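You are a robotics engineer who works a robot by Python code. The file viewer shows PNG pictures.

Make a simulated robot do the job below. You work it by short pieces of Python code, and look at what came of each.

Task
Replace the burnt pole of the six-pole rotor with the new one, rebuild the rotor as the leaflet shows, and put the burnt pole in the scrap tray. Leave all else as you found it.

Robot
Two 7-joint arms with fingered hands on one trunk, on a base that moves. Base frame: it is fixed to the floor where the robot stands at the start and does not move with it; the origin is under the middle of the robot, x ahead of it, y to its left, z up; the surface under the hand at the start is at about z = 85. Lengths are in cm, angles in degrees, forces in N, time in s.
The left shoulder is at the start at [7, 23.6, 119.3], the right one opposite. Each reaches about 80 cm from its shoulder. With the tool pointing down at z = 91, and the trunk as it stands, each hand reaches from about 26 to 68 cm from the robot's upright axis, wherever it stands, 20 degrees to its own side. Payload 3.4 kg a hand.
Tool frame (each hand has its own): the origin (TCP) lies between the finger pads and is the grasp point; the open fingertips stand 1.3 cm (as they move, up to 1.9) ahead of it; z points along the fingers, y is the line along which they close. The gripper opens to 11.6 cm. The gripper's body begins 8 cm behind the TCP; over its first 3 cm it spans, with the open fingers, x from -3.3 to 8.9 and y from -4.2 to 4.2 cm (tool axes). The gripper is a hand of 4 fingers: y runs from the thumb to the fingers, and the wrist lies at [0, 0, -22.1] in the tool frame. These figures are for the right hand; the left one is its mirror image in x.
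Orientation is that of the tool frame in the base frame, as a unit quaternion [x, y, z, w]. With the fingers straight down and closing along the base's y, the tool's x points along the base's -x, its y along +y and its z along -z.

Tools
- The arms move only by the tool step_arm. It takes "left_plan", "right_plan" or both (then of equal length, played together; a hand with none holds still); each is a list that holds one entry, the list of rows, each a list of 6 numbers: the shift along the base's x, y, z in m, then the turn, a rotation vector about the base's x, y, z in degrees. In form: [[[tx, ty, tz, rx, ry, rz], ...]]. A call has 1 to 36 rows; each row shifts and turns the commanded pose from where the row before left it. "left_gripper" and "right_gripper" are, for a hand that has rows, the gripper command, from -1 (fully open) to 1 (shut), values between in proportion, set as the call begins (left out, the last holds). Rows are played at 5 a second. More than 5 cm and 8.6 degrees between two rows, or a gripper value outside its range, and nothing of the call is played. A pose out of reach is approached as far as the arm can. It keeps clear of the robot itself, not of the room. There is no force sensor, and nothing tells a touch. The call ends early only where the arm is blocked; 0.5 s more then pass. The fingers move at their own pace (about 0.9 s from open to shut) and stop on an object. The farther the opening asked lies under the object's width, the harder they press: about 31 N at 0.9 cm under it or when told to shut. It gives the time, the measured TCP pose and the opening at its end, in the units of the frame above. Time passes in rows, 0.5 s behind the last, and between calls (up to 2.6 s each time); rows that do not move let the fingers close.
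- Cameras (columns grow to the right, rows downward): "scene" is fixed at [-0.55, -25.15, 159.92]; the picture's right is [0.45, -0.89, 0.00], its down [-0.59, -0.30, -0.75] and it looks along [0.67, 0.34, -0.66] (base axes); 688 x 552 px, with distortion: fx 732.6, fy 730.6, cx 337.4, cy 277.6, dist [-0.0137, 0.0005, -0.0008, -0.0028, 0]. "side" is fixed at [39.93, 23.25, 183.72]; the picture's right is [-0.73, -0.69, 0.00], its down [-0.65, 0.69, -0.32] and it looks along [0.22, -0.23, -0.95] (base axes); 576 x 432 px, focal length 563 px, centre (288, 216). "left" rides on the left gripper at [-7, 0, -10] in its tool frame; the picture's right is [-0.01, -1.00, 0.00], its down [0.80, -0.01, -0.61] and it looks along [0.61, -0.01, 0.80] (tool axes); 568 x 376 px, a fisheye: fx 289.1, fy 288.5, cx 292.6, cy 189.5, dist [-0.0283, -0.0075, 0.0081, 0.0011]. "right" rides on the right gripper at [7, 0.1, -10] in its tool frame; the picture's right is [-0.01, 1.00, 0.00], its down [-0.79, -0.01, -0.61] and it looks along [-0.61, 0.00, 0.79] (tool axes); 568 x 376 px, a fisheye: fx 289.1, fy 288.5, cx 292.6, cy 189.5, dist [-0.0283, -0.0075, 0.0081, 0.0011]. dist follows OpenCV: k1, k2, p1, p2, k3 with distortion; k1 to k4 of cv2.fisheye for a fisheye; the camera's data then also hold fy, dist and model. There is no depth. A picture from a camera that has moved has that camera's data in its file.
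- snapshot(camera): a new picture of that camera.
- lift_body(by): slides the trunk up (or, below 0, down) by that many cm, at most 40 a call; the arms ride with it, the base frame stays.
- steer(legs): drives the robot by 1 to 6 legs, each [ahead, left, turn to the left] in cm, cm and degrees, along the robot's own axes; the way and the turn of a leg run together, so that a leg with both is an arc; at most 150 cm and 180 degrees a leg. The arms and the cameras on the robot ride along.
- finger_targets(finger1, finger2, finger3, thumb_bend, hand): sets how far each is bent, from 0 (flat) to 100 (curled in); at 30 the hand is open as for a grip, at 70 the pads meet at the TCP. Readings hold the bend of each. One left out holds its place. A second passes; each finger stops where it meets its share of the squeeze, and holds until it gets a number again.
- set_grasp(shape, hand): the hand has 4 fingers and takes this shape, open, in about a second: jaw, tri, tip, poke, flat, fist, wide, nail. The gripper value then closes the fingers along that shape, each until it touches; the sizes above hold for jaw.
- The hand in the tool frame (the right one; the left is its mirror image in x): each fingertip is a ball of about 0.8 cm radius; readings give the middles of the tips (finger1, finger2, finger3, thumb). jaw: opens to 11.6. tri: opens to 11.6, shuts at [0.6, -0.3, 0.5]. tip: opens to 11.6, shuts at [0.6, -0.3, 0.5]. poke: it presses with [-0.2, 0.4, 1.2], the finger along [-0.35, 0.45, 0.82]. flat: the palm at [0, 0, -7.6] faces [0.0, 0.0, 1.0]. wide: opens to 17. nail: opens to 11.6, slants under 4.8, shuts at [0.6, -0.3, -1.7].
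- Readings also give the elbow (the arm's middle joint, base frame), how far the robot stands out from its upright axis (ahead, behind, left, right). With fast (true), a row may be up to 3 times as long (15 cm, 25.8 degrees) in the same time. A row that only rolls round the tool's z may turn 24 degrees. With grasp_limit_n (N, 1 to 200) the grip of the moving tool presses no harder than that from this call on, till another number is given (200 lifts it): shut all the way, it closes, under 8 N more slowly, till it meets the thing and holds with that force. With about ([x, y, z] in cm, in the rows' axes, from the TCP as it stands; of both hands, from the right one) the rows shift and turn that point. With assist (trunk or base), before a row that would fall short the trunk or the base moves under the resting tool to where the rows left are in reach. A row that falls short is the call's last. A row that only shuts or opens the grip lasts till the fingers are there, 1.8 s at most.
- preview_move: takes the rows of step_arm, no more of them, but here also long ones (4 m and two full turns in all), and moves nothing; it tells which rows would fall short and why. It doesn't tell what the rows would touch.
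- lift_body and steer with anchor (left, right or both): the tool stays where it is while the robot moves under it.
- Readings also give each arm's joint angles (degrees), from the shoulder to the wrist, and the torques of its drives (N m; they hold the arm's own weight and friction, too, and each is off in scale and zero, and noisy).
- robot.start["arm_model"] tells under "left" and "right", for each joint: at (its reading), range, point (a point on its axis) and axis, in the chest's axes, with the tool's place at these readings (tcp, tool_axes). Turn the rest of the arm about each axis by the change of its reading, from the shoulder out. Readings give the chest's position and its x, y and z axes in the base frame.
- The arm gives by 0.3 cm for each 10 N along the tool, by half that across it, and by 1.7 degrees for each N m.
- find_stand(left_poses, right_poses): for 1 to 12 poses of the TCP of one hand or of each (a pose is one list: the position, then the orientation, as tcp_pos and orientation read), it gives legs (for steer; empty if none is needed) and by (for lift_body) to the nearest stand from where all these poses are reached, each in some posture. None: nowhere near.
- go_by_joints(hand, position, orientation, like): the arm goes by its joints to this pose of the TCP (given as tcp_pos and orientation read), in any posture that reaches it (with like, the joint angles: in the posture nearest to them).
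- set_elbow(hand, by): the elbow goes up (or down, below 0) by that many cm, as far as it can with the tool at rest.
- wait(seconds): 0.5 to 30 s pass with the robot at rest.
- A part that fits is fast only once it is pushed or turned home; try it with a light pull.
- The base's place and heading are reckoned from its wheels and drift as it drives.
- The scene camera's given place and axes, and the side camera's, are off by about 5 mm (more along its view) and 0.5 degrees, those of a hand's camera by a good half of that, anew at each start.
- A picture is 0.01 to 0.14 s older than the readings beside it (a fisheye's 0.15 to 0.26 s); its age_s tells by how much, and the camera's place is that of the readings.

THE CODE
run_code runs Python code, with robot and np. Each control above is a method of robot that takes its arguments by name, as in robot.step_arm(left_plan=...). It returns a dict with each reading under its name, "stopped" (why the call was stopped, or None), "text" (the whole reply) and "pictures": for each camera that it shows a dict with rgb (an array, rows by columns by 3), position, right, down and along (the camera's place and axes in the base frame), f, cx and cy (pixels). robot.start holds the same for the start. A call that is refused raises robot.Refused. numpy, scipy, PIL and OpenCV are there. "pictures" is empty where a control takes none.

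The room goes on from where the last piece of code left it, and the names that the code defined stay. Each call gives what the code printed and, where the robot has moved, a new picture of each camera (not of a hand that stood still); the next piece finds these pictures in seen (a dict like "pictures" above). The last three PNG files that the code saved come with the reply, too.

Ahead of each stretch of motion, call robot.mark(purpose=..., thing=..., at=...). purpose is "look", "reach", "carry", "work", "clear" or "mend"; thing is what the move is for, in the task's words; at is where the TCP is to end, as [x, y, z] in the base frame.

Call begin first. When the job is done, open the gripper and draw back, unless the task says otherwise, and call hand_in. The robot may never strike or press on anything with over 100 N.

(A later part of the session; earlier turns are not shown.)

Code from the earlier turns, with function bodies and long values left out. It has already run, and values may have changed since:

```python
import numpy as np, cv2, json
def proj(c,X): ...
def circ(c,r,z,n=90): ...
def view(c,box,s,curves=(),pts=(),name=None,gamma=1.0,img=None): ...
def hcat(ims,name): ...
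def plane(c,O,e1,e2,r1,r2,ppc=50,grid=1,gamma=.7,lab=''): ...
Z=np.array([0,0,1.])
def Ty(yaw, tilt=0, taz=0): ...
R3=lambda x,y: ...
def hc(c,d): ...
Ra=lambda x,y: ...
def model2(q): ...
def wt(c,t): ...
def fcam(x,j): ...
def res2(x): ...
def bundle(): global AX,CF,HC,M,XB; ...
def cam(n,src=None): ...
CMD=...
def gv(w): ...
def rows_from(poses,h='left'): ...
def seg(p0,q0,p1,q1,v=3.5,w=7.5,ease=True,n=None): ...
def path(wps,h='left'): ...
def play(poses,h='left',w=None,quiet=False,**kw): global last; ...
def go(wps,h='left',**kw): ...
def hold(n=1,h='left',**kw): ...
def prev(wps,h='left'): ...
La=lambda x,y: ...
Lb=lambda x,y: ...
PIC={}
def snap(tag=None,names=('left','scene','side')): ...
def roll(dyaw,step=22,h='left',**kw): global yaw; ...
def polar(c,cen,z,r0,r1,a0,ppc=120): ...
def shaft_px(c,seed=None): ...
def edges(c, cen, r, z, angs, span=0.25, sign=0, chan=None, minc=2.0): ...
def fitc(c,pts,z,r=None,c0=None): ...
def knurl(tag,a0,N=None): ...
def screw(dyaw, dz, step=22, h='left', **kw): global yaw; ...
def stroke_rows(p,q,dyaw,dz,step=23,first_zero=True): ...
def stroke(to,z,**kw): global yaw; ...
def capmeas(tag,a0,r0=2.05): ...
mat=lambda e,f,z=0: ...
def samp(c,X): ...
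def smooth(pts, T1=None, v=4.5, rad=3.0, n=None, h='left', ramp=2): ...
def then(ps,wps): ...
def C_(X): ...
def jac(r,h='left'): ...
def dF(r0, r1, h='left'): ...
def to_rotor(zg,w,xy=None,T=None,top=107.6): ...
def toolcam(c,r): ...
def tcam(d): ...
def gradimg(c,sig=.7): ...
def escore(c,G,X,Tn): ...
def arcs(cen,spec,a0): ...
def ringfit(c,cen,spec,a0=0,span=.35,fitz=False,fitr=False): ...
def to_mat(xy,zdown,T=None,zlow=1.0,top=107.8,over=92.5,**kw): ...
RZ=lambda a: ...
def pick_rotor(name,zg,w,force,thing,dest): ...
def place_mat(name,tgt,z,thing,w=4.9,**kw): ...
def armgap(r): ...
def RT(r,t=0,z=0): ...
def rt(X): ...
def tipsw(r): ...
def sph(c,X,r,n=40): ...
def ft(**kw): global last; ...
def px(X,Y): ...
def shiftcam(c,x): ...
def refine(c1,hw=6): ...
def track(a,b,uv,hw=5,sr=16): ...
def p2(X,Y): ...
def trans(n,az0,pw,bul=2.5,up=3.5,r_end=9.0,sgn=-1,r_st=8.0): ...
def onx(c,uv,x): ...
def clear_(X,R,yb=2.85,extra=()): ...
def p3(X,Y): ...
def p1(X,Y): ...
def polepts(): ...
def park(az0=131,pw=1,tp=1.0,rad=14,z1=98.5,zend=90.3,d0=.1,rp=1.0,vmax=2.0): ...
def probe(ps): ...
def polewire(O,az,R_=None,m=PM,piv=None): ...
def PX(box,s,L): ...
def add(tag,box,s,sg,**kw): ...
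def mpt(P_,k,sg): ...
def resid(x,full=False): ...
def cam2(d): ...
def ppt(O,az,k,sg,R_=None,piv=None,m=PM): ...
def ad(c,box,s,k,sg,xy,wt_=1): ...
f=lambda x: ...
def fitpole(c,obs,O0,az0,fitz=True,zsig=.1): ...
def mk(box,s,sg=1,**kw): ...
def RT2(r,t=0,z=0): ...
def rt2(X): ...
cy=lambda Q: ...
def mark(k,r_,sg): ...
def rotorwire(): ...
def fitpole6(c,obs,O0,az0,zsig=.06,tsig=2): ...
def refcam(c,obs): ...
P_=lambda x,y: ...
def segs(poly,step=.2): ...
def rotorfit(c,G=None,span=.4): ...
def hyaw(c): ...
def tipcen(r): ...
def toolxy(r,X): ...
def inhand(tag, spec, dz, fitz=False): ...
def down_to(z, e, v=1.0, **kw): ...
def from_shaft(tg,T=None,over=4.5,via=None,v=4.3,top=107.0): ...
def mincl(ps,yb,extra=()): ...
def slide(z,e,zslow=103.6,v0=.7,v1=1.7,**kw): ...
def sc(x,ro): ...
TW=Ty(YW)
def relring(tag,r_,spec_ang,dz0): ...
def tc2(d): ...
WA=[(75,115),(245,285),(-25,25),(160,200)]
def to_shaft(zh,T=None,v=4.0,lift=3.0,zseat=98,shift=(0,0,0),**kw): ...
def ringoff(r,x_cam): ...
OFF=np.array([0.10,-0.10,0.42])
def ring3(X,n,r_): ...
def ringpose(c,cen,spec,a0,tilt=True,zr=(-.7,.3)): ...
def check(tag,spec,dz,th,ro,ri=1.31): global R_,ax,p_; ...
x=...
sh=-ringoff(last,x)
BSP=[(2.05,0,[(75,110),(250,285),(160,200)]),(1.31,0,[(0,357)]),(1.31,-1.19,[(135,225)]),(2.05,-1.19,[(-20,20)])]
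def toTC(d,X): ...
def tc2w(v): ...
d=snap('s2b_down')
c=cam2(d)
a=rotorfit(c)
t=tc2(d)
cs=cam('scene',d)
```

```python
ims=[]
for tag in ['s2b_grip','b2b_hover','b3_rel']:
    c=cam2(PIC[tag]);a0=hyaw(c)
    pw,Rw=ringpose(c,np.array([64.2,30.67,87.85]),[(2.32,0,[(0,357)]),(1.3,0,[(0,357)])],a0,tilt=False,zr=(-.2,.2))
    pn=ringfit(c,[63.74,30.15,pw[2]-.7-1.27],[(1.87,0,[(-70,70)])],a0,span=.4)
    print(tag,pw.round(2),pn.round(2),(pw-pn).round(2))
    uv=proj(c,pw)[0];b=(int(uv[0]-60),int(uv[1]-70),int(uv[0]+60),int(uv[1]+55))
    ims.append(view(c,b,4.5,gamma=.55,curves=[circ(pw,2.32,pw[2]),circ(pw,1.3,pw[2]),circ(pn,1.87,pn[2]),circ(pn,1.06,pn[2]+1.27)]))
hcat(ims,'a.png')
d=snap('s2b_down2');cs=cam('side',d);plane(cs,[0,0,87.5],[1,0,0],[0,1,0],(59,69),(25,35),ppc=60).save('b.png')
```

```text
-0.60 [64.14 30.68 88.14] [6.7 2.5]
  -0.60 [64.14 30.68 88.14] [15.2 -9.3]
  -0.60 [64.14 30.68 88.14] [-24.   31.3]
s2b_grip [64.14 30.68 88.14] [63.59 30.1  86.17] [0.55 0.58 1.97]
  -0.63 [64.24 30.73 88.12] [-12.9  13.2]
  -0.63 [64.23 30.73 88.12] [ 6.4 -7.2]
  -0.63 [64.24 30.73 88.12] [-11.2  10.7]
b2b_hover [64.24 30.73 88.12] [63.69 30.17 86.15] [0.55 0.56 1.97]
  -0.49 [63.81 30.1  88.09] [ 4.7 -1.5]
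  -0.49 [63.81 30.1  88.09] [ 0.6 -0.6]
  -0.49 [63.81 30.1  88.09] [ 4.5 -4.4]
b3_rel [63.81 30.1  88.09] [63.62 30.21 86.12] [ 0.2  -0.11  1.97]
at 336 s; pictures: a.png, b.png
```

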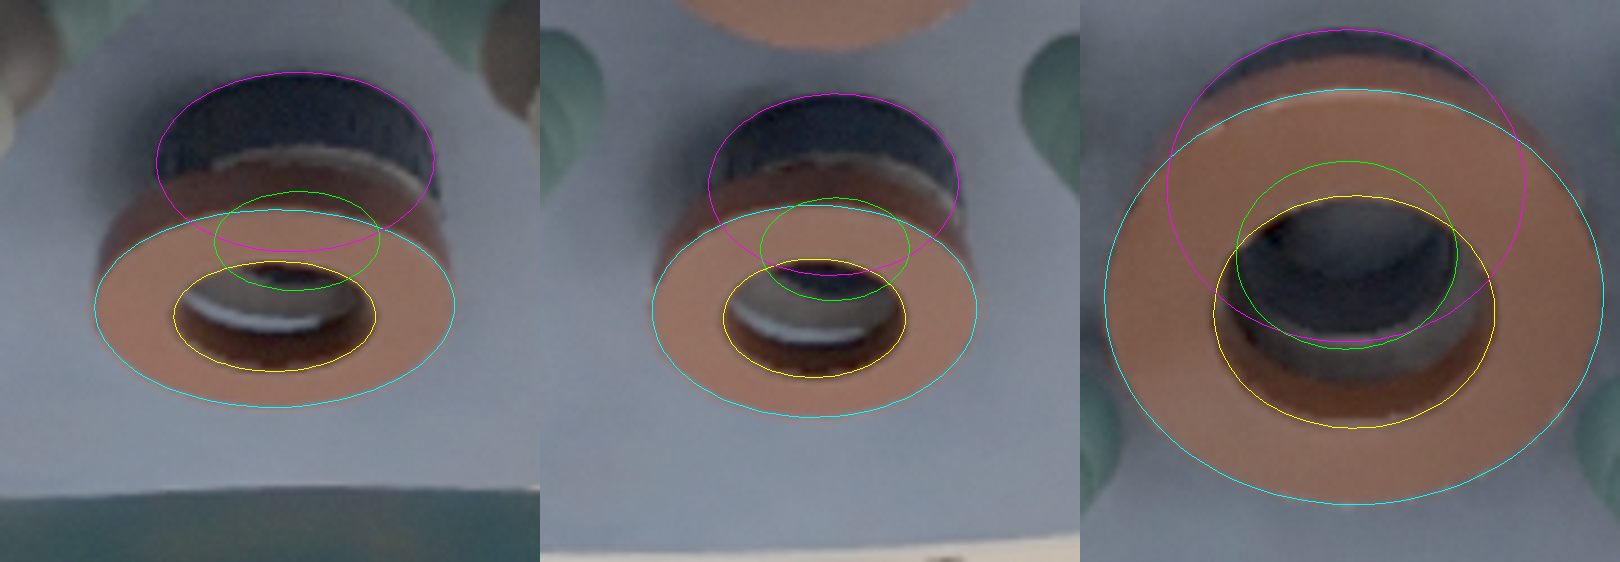

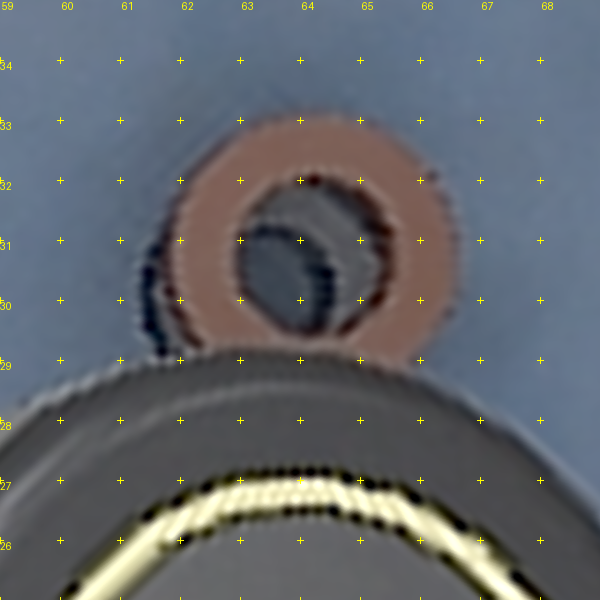

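```python
B3=np.array([64.22,30.72,0])
robot.mark(purpose='clear',thing='second brass spacer',at=[54.49,-8.09,102.5])
r=hold(1,w=4.5)
OFF[:]=[0.0,0.03,0.48]
ps=from_shaft(B3+89.9*Z,T=Ty(225),over=3.0)
print(len(ps),mincl(ps,3.05))
t=robot.preview_move(left_plan=[rows_from(ps+[(ps[-1][0]-2.0*Z,ps[-1][1])],'left')])['text'];print(t);assert t.startswith('every')
robot.mark(purpose='reach',thing='third washer',at=[64.22,30.72,87.9])
r=play(ps)
d=snap('b3b_hover');t=tc2(d)
WF=[(2.32,0,WA),(1.3,0,[(0,357)])]
p_,R_=ringpose(t,[0,0,-1.9],WF,0,tilt=False,zr=(-.4,.4))
view(t,(195,40,405,260),4.6,gamma=.7,name='a.png',curves=[circ(p_,2.32,p_[2]),circ(p_,1.3,p_[2]),circ(p_+[.78,0,0],1.87,p_[2]-2.0)])
print('b2 at hover, for comparison');_=ringpose(tc2(PIC['b2b_hover']),[0,0,-1.9],WF,0,tilt=False,zr=(-.4,.4))
cs=cam('scene',d);view(cs,(390,300,475,400),10,name='b.png')
```

```text
#162 cmd [ 54.38  -8.04 102.07] err [-0.05  0.01  0.51] [-0.1  -0.06 -0.16]
t 337.4 stop None pos [54.33, -8.03, 102.58] ori [0.835, 0.551, 0.0, 0.001] w 4.58
  tips [[-1.9, 3.14, 0.49], [1.9, 3.18, 0.41], [1.94, -3.08, 0.42], [-1.92, -3.11, 0.4]] bend [54.0, 54.0, 54.0, 54.0]
  q [63.0, 60.2, -67.7, 127.7, 78.4, -96.5, 70.7] tau [11.63, 0.87, 6.86, 1.85, 0.42, 0.08, 0.08] chest [12.04, -7.03, 127.98] base [11.69, -6.7, -29.6]
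14 {'shaft': [1.4, 1.6, 1.3, 4.0, 7.3, 8.3, 10.0, 12.8, 16.2, 19.9, 23.8, 27.6, 29.3, 29.6], 'body': [6.8, 9.6, 10.2, 9.5, 8.8, 9.6, 11.7, 14.6, 16.5, 18.6, 21.3, 24.2, 25.4, 25.4]}
every row is in reach
left fingertips at the last pose, as now bent (base frame): [[65.1, 27.1, 87.4], [67.7, 29.7, 87.5], [63.4, 34.1, 87.4], [60.7, 31.5, 87.4]]
#163 cmd [64.22 30.69 89.42] err [-0.02 -0.02  0.62] [ 0.    0.   -0.08]
t 341.5 stop None pos [64.2, 30.67, 90.04] ori [0.924, 0.382, 0.0, 0.0] w 4.59
  tips [[-1.9, 3.14, 0.49], [1.9, 3.18, 0.41], [1.94, -3.08, 0.42], [-1.92, -3.11, 0.4]] bend [54.0, 54.0, 54.0, 54.0]
  q [50.0, 104.0, -89.3, 95.0, 97.4, -51.1, -27.0] tau [4.73, 4.87, 6.74, -0.78, 0.45, -0.03, 0.05] chest [11.9, -6.81, 128.43] base [11.69, -6.7, -29.6]
  -0.57 [-0.08 -0.22 -1.79] [4.3 1.1]
  -0.57 [-0.08 -0.22 -1.79] [-0.5 -0.7]
  -0.57 [-0.08 -0.22 -1.79] [-23.7  13.1]
b2 at hover, for comparison
  -0.57 [-0.11 -0.19 -1.95] [ 4.9 -1.6]
  -0.57 [-0.11 -0.19 -1.95] [-26.1   6.4]
  -0.57 [-0.11 -0.19 -1.95] [-7.7  1.6]
at 342 s; pictures: scene, left, side, a.png, b.png
```

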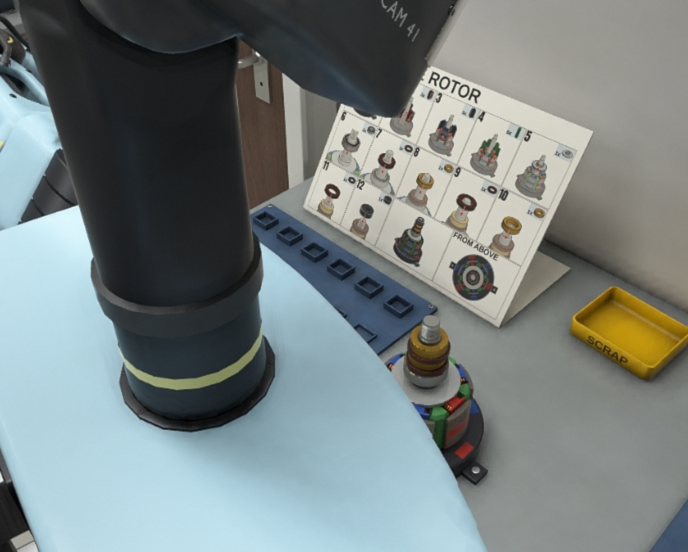

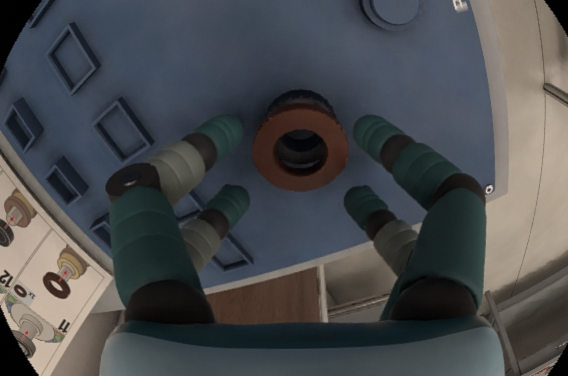

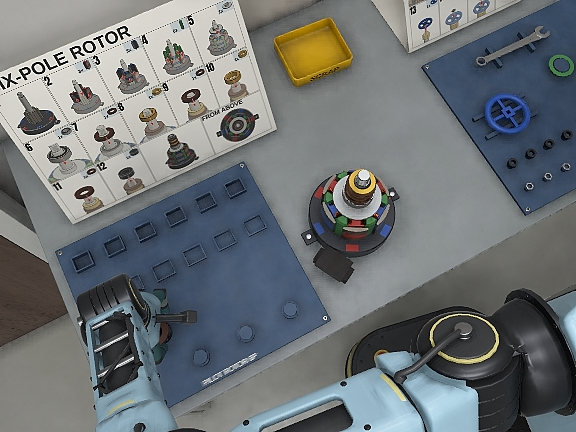

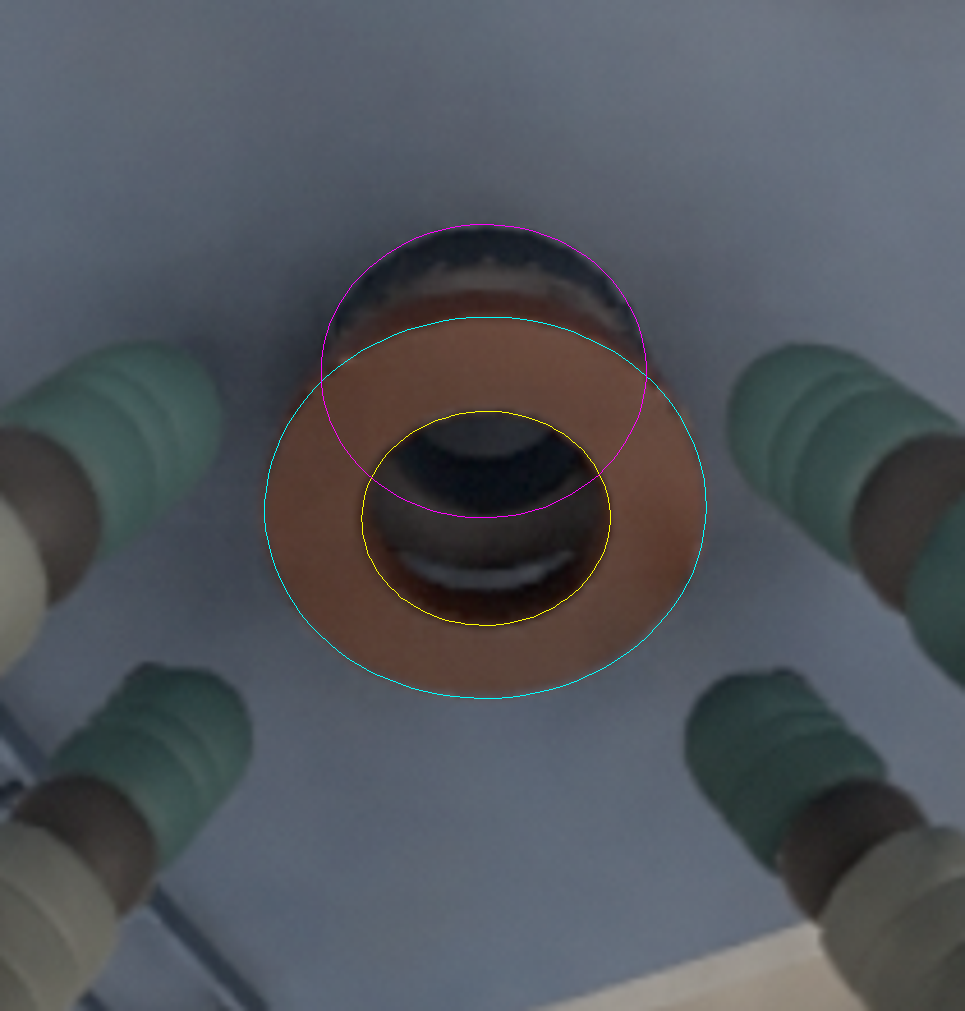

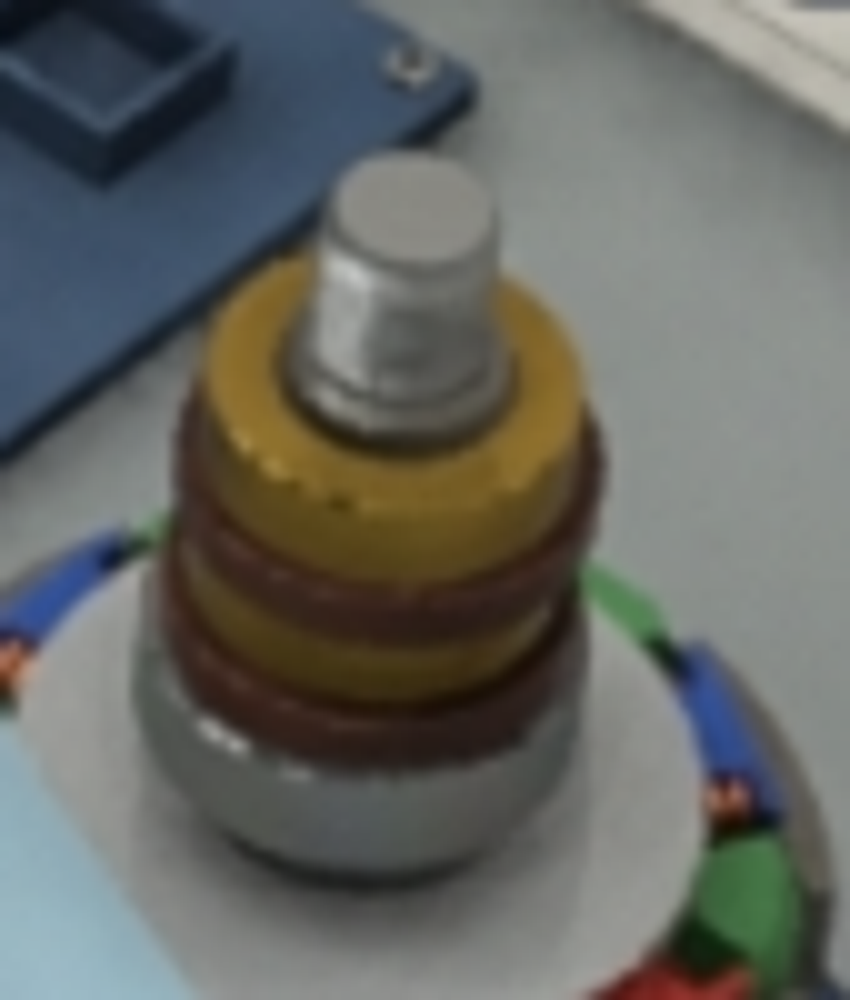

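```python
e=tc2w([-.06,-.11])
r0=last;p=CMD['left'][0];q=CMD['left'][1]
r=play([(p+e-1.9*t*Z,q) for t in (.3,.75,1.)]);print('dF',dF(r0,r))
d=snap('b3b_pre');x,c=relring('b3b_pre',2.32,WA,-.05);print('rel',x.round(2))
if -.22<x[2]<.14 and np.hypot(x[0],x[1])<.35:
    r=hold(1,w=0,grasp_limit_n=6)
    print(tipcen(r).round(2))
    d=snap('b3b_grip');x,c=relring('b3b_grip',2.32,WA,-.05);print('rel',x.round(2))
view(c,(195,60,405,260),4.6,gamma=.7,name='a.png',curves=[circ(x,2.32,x[2]),circ(x,1.31,x[2])])
```

```text
#164 cmd [64.18 30.81 87.52] err [ 0.01 -0.02  0.43] [ 0.    0.   -0.08]
t 342.6 stop None pos [64.19, 30.79, 87.95] ori [0.924, 0.382, 0.0, 0.0] w 4.59
  tips [[-1.9, 3.14, 0.49], [1.9, 3.18, 0.41], [1.94, -3.08, 0.42], [-1.92, -3.11, 0.4]] bend [54.0, 54.0, 54.0, 54.0]
  q [48.8, 101.4, -91.1, 92.5, 97.8, -48.2, -27.3] tau [3.96, 5.27, 5.74, 0.0, 0.21, 0.18, 0.08] chest [11.93, -6.8, 128.43] base [11.69, -6.7, -29.6]
dF [ 0.7  1.  -3.1]
rel [ 0.01 -0.13  0.15]
at 343 s; pictures: scene, left, side, a.png
```

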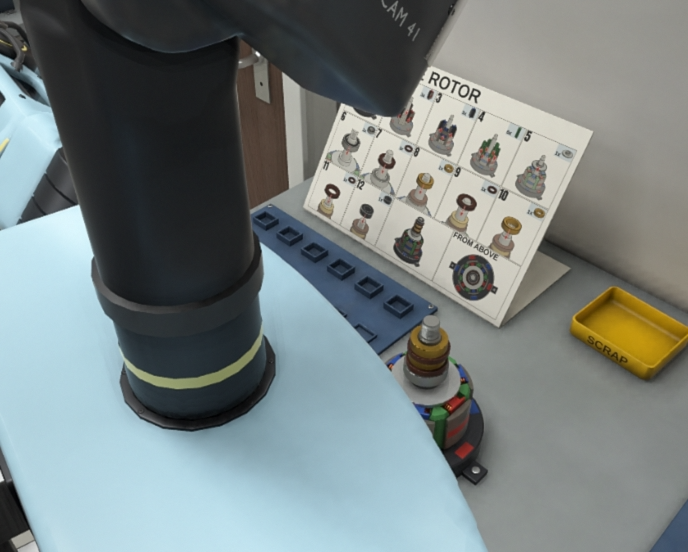

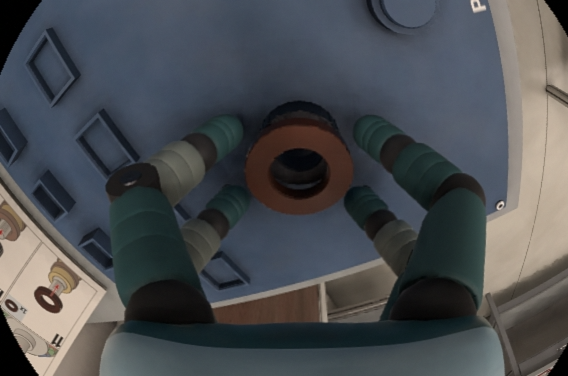

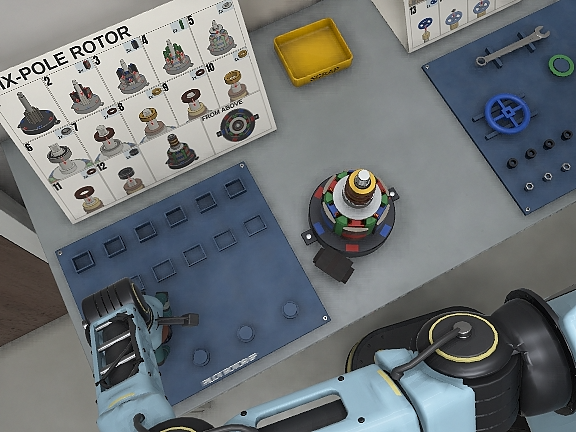

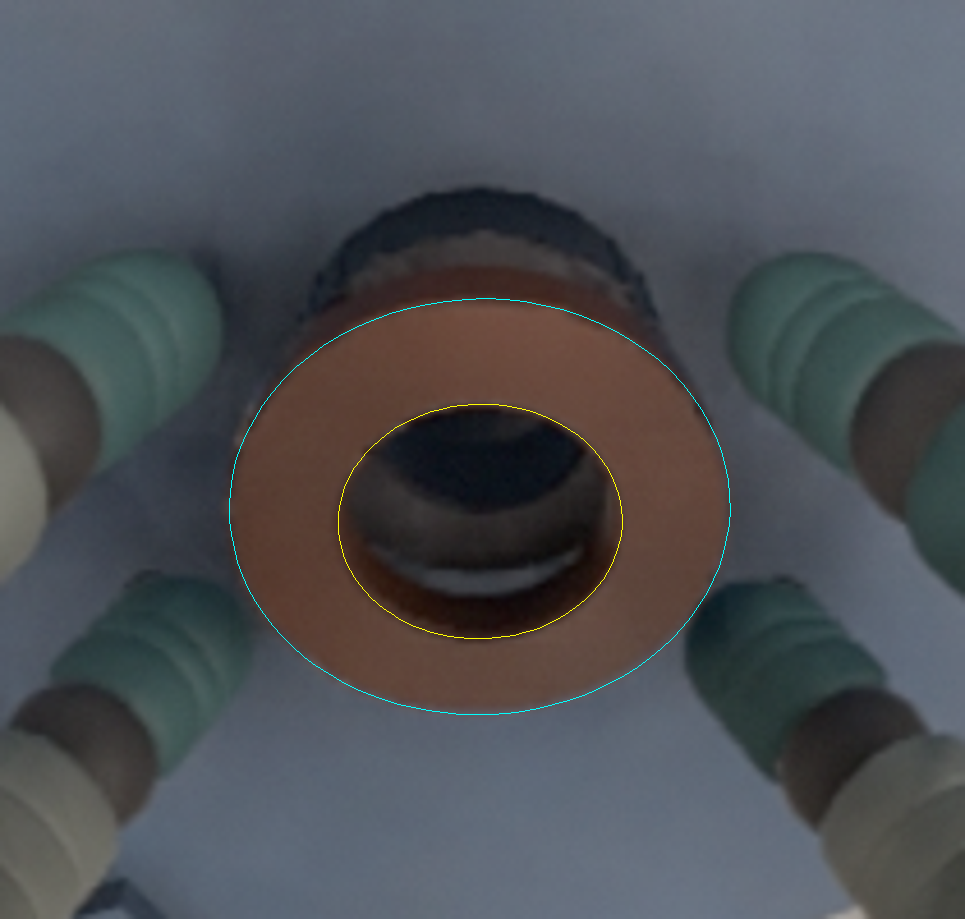

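```python
p=CMD['left'][0];q=CMD['left'][1]
r=play([(p+.1*Z,q)]*4,w=0,grasp_limit_n=6)
print(tipcen(r).round(2))
d=snap('b3b_grip');x,c=relring('b3b_grip',2.32,WA,-.05);print('rel',x.round(2))
view(c,(195,60,405,260),4.6,gamma=.7,name='a.png',curves=[circ(x,2.32,x[2]),circ(x,1.31,x[2])])
```

```text
#165 cmd [64.18 30.81 87.62] err [-0.02 -0.04  0.33] [ 0.    0.   -0.08]
t 343.9 stop None pos [64.16, 30.77, 87.95] ori [0.924, 0.382, 0.0, 0.0] w 3.05
  tips [[-1.87, 2.27, 0.52], [1.87, 2.2, 0.44], [1.88, -2.32, 0.31], [-1.82, -2.28, 0.43]] bend [60.0, 61.0, 60.0, 60.0]
  q [48.8, 101.4, -91.1, 92.5, 97.7, -48.1, -27.3] tau [4.32, 5.88, 6.14, -0.14, 0.33, 0.08, 0.09] chest [11.91, -6.8, 128.43] base [11.69, -6.7, -29.6]
[-0.01 -0.03  2.96]
rel [ 0.01 -0.04  0.3 ]
at 344 s; pictures: scene, left, side, a.png
```

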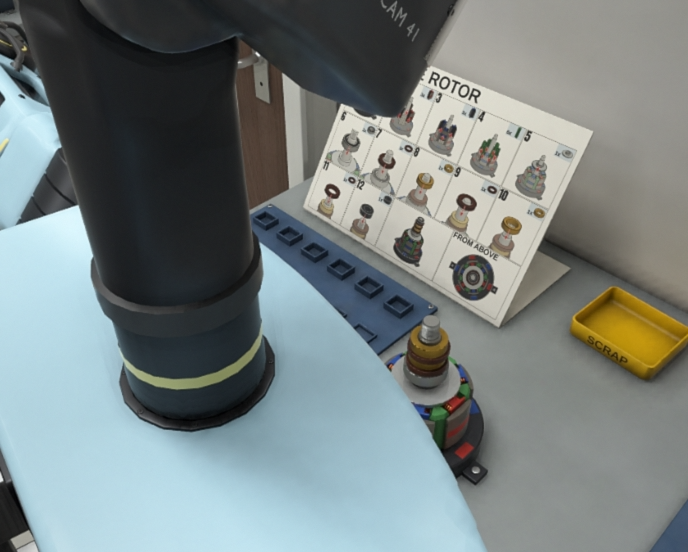

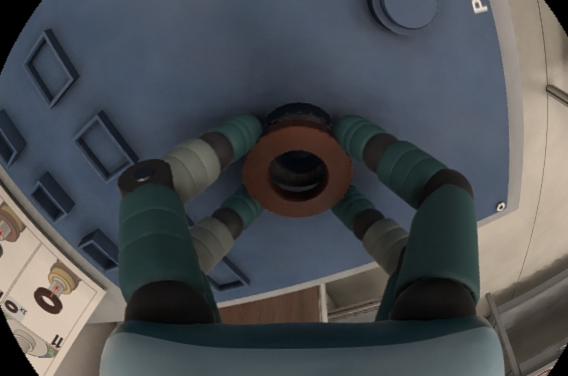

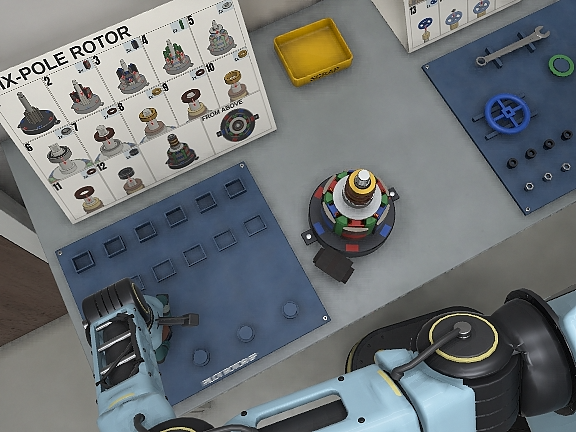

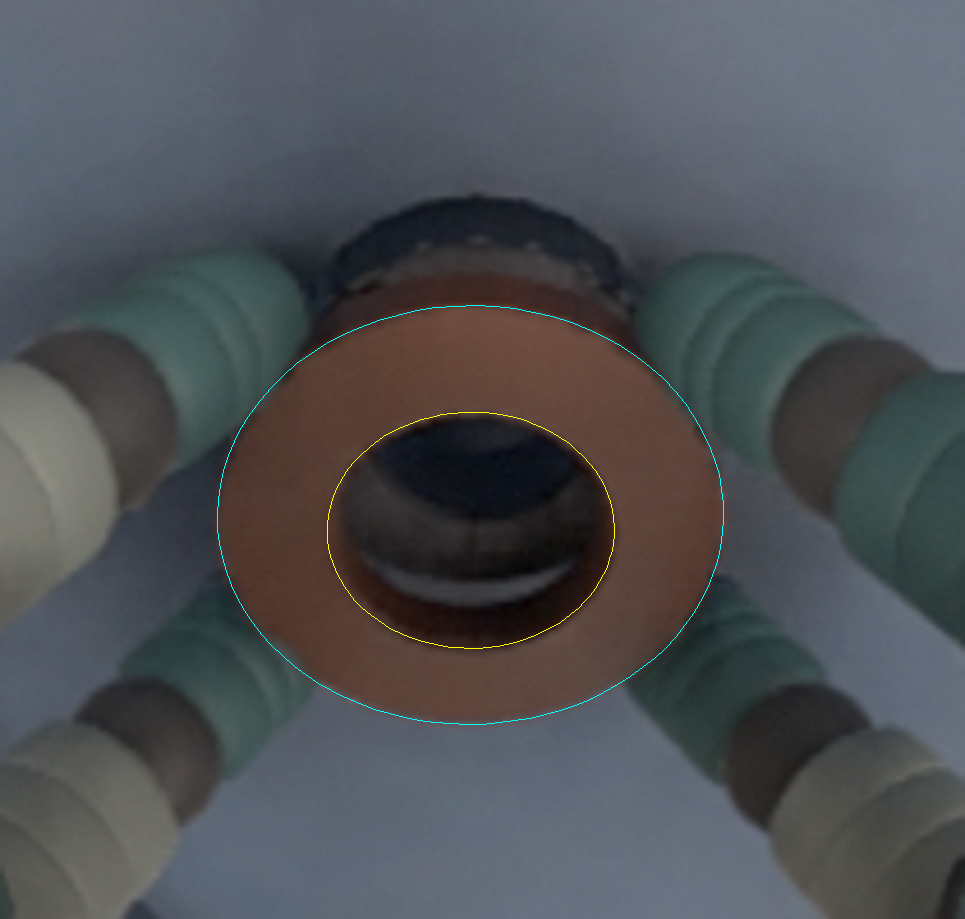

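```python
robot.mark(purpose='carry',thing='third washer',at=[54.49,-8.09,102.9])
OFF[:]=[0.0,-0.06,0.45]
r=to_shaft(106.6,T=TW,zseat=102.6,shift=(-.05,-.05,0),lift=4.0,v=4.3)
d=snap('b3b_over')
def check2(tag,ro,dz,th,ri=1.3,angs=[(75,110),(250,285),(160,200)]):
    d=PIC[tag];c=cam2(d);t=tc2(d);a=rotorfit(c);A=toTC(d,[a+104.87*Z,a+103*Z]);print('axis in TC',A.round(2).tolist(),'tips',tipcen(last).round(2))
    sp=[(ro,0,angs),(ri,0,[(0,357)])];G=gradimg(t)
    for z in (dz-.2,dz-.1,dz,dz+.1,dz+.2):
        cc=ringfit(t,[0,0,z],sp,0,span=.4);print('   z',round(z,2),cc.round(2),'score',escore(t,G,*arcs(cc,sp,0)).mean().round(3))
    p_,R_=ringpose(t,[0,0,dz],sp+[(ri,-th,[(135,225)]),(ro,-th,[(-20,20)])],0,zr=(-.4,.4))
    cv=[circ([0,0],r_,z_)@R_.T+p_ for r_,z_ in [(ro,0),(ri,0),(ri,-th),(ro,-th)]]
    i1=view(t,(235,95,365,225),6,gamma=.6,curves=cv+[circ(A[0],.86,A[0][2])]);i2=view(t,(235,95,365,225),6,gamma=.6);hcat([i1,i2],'a.png')
check2('b3b_over',2.32,.25,.7,angs=[(75,110),(250,285),(160,200),(-20,20)])
```

```text
#166 cmd [ 54.44  -8.08 106.15] err [-0.03 -0.18  0.35] [-0.29 -0.19 -0.26]
t 348.9 stop None pos [54.41, -8.26, 106.5] ori [0.835, 0.55, 0.0, 0.003] w 3.11
  tips [[-1.9, 2.29, 0.4], [1.87, 2.2, 0.44], [1.88, -2.32, 0.31], [-1.95, -2.25, 0.44]] bend [60.0, 61.0, 60.0, 59.0]
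  q [68.8, 59.6, -65.4, 127.8, 85.0, -100.9, 71.7] tau [11.67, 0.83, 7.34, 1.01, 0.34, 0.12, 0.09] chest [11.91, -6.89, 127.77] base [11.69, -6.7, -29.6]
axis in TC [[-0.16, -0.1, -1.49], [-0.17, -0.1, -3.36]] tips [-0.01 -0.02  2.96]
   z 0.05 [-0.22  0.01  0.05] score 0.468
   z 0.15 [-0.15  0.01  0.15] score 0.483
   z 0.25 [-0.07  0.01  0.25] score 0.49
   z 0.35 [-0.    0.01  0.35] score 0.485
   z 0.45 [0.06 0.01 0.45] score 0.465
  -0.54 [-0.07  0.01  0.24] [-0.9  0.8]
  -0.54 [-0.07  0.01  0.24] [-0.8  0.8]
  -0.54 [-0.07  0.01  0.24] [-0.9  0.8]
at 349 s; pictures: scene, left, side, a.png
```

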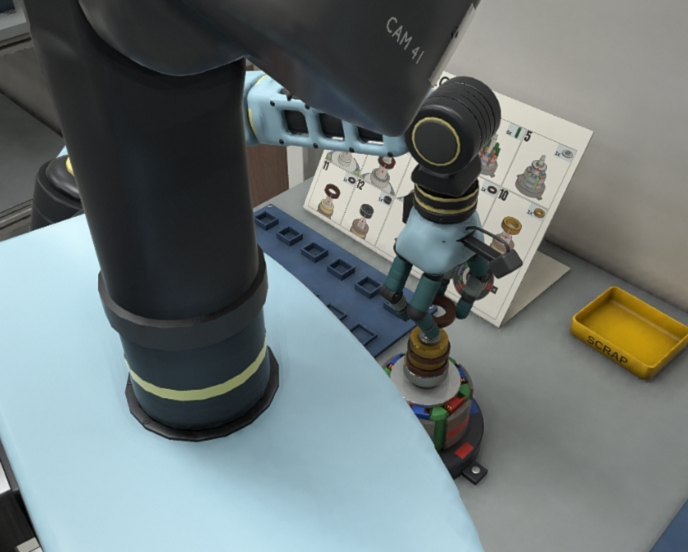

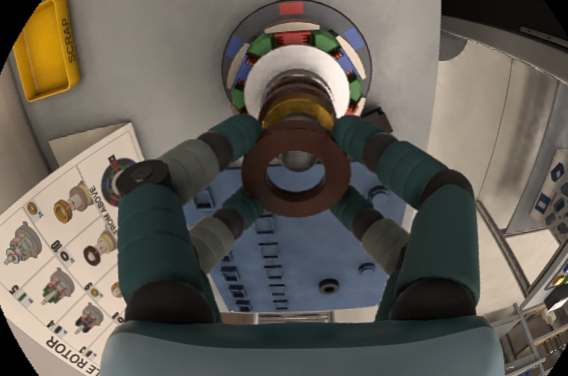

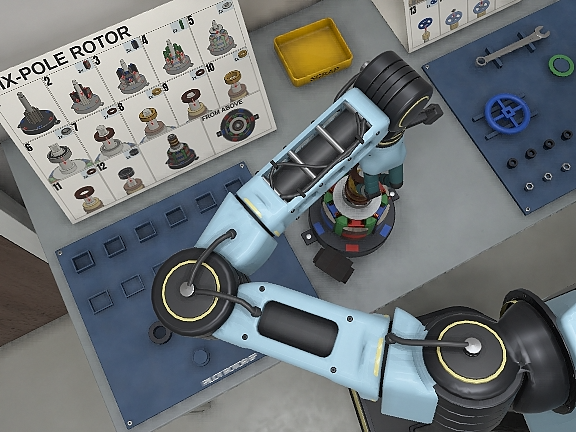

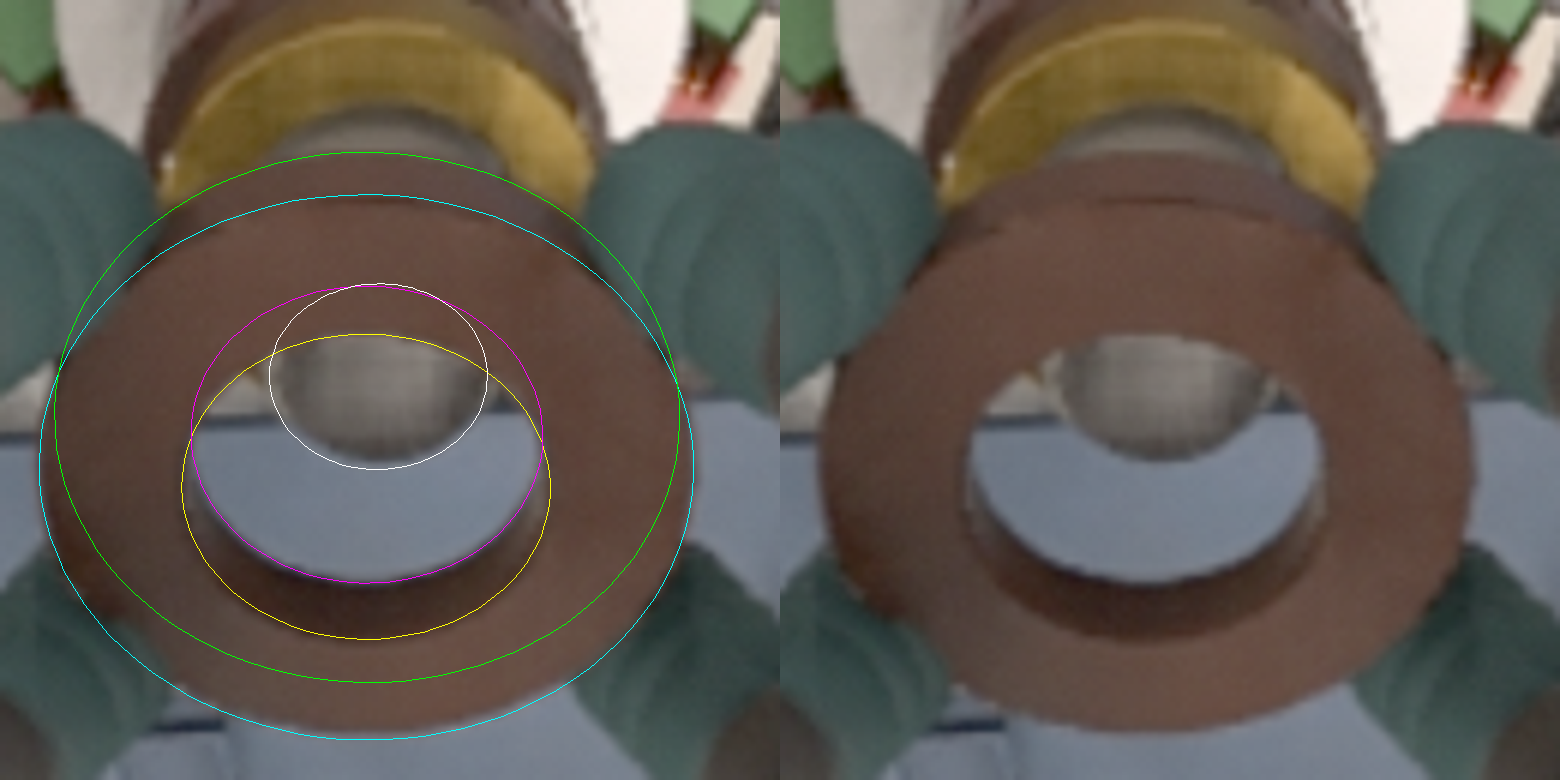

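```python
r=slide(102.97,tc2w([-.05,-.10])*.85,zslow=103.0,v0=.7)
d=snap('b3b_down');c=cam2(d);tcp=np.array(last['left_tcp_pos'])
a=rotorfit(c);A=toTC(d,[a+104.87*Z,a+103*Z]);print(A.round(2))
t=tc2(d);cc=ringfit(t,[0,0,.25],[(2.32,0,[(75,110),(250,285),(-20,20)]),(1.31,0,[(-90,90)])],0,span=.3,fitz=True);print(cc)
view(t,(235,75,365,230),6,gamma=.6,name='a.png',curves=[circ(A[0],.86,A[0][2]),circ(cc,2.32,cc[2])])
cs=cam('scene',d);view(cs,(390,300,475,400),10,name='b.png')
```

```text
#167 cmd [ 54.38  -8.01 102.62] err [-0.05 -0.18  0.42] [-0.29 -0.19 -0.26]
t 350.9 stop None pos [54.33, -8.19, 103.04] ori [0.835, 0.55, 0.0, 0.003] w 3.11
  tips [[-1.9, 2.29, 0.4], [1.87, 2.2, 0.44], [1.88, -2.32, 0.31], [-1.95, -2.25, 0.44]] bend [60.0, 61.0, 60.0, 59.0]
  q [64.7, 60.1, -68.1, 127.8, 79.7, -96.9, 71.0] tau [11.4, 0.87, 6.7, 2.42, 0.5, 0.28, 0.16] chest [11.92, -6.87, 127.77] base [11.69, -6.7, -29.6]
rows 7 dF [-1.2 -0.4 -0.8]
[[-0.11  0.05  1.83]
 [-0.12  0.04 -0.04]]
[-0.04317363 -0.02797781  0.26877798]
at 351 s; pictures: scene, left, side, a.png, b.png
```

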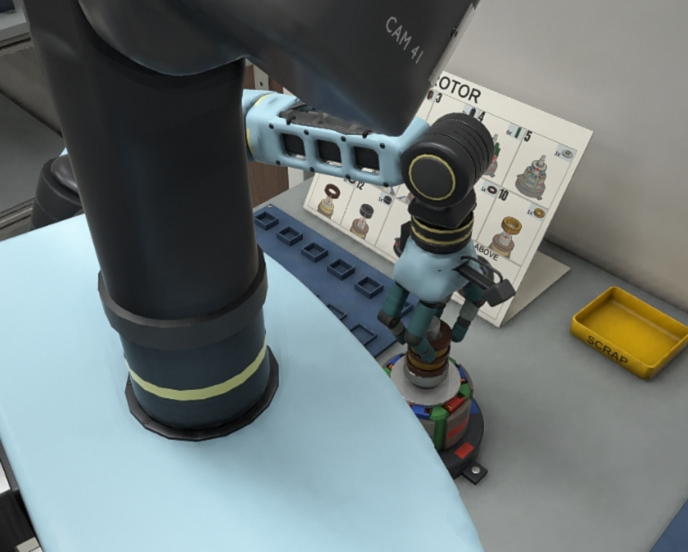

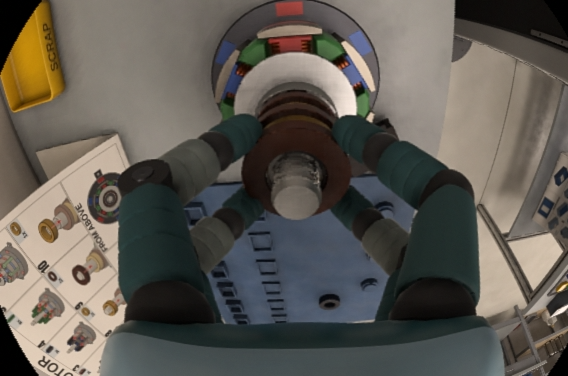

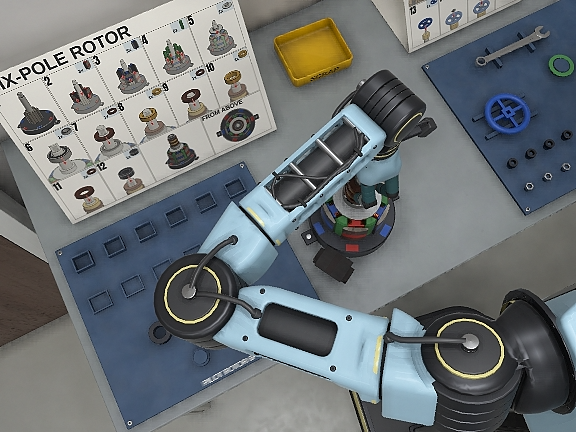

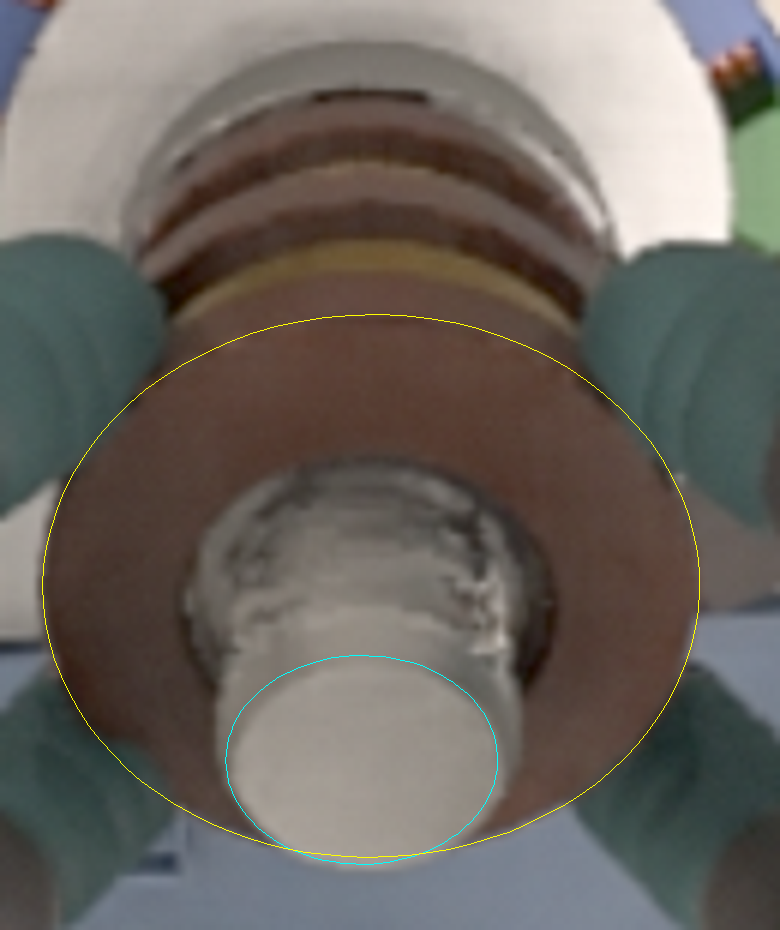

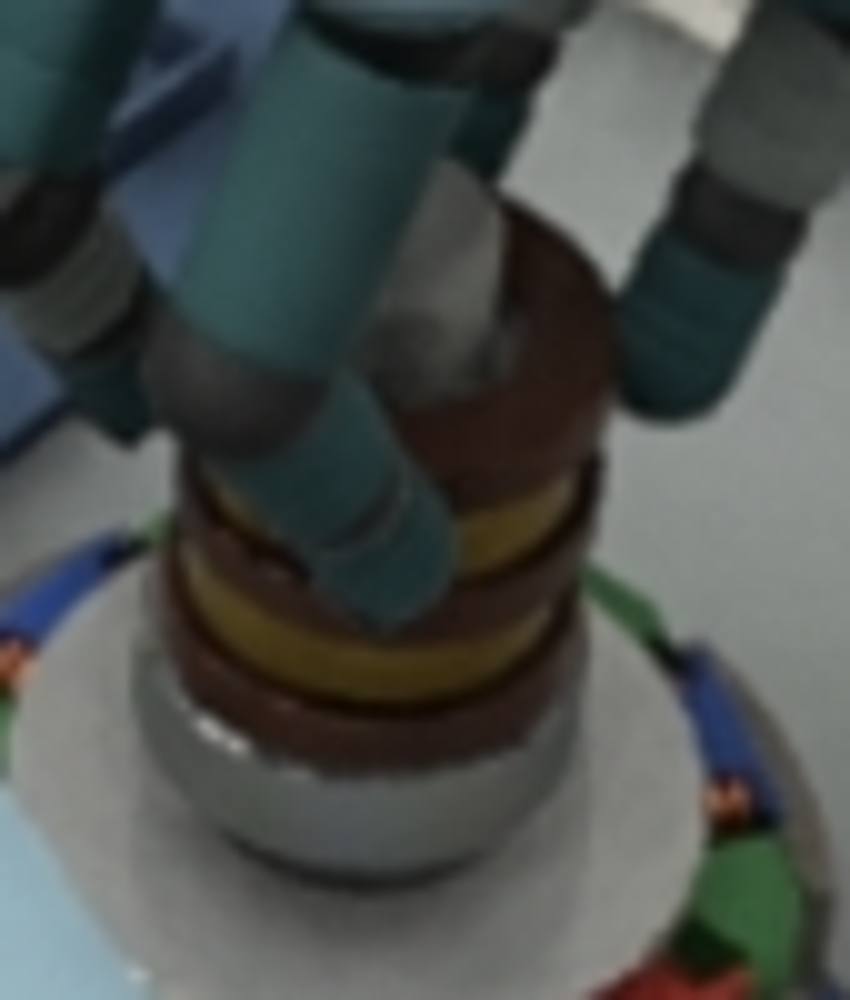

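```python
NU=np.array([63.63,30.22,0])
robot.mark(purpose='clear',thing='third washer',at=[54.49,-8.09,103.0])
r=hold(1,w=4.0)
OFF[:]=[0.0,-0.03,0.48]
ps=from_shaft(NU+89.3*Z,T=Ty(338),over=3.0)
print(len(ps),mincl(ps,2.8))
t=robot.preview_move(left_plan=[rows_from(ps+[(ps[-1][0]-2.0*Z,ps[-1][1])],'left')])['text'];print(t);assert t.startswith('every')
robot.mark(purpose='reach',thing='nut',at=[63.63,30.22,87.4])
r=play(ps)
d=snap('nb_hover');t=tc2(d)
NF=[(1.87,0,[(60,300)]),(1.08,0,[(0,357)])]
p_,R_=ringpose(t,[0,0,-2.0],NF,0,tilt=False,zr=(-.5,.5))
i1=view(t,(235,85,365,215),6,gamma=.5,curves=[circ(p_,1.87,p_[2]),circ(p_,1.08,p_[2]),circ(p_,1.87,p_[2]-1.35),circ(p_,1.06,p_[2]-1.35)]);i2=view(t,(235,85,365,215),6,gamma=.5);hcat([i1,i2],'a.png')
cs=cam('scene',d);view(cs,(390,300,475,400),10,name='b.png')
```

```text
#168 cmd [ 54.38  -8.01 102.62] err [-0.08 -0.19  0.44] [-0.29 -0.19 -0.26]
t 352.3 stop None pos [54.3, -8.2, 103.06] ori [0.835, 0.55, 0.0, 0.003] w 4.02
  tips [[-1.9, 2.85, 0.49], [1.9, 2.87, 0.39], [2.02, -2.75, 0.4], [-1.88, -2.65, 0.43]] bend [56.0, 57.0, 57.0, 56.0]
  q [64.7, 60.2, -68.1, 127.9, 79.7, -96.9, 71.0] tau [11.74, 1.37, 7.38, 1.75, 0.3, 0.07, 0.12] chest [11.91, -6.89, 127.77] base [11.69, -6.7, -29.6]
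14 {'shaft': [1.2, 1.4, 1.7, 4.3, 7.2, 8.9, 11.4, 15.1, 18.8, 22.3, 25.8, 29.4, 31.0, 31.2], 'body': [7.4, 10.0, 10.2, 9.3, 8.6, 9.2, 11.3, 13.5, 16.0, 18.6, 21.7, 25.0, 26.5, 26.8]}
every row is in reach
left fingertips at the last pose, as now bent (base frame): [[66.4, 32.1, 86.8], [62.9, 33.5, 86.9], [60.9, 28.4, 86.9], [64.4, 27.0, 86.9]]
#169 cmd [63.63 30.25 88.82] err [-0.06  0.12  0.47] [ 0.02  0.11 -0.01]
t 355.7 stop None pos [63.57, 30.37, 89.29] ori [0.191, 0.982, 0.0, -0.001] w 4.1
  tips [[-1.9, 2.85, 0.49], [1.9, 2.87, 0.39], [1.94, -2.78, 0.38], [-1.92, -2.85, 0.43]] bend [56.0, 56.0, 56.0, 56.0]
  q [50.5, 104.4, -90.6, 96.4, 96.4, -50.4, 87.2] tau [4.88, 5.3, 6.39, -0.56, 0.37, 0.09, 0.07] chest [11.96, -6.74, 127.98] base [11.69, -6.7, -29.6]
  -0.60 [-0.01 -0.08 -2.14] [8.3 0.2]
  -0.60 [-0.01 -0.08 -2.14] [-22.8   2.6]
  -0.60 [-0.01 -0.08 -2.14] [-6.6 20.6]
at 356 s; pictures: scene, left, side, a.png, b.png
```

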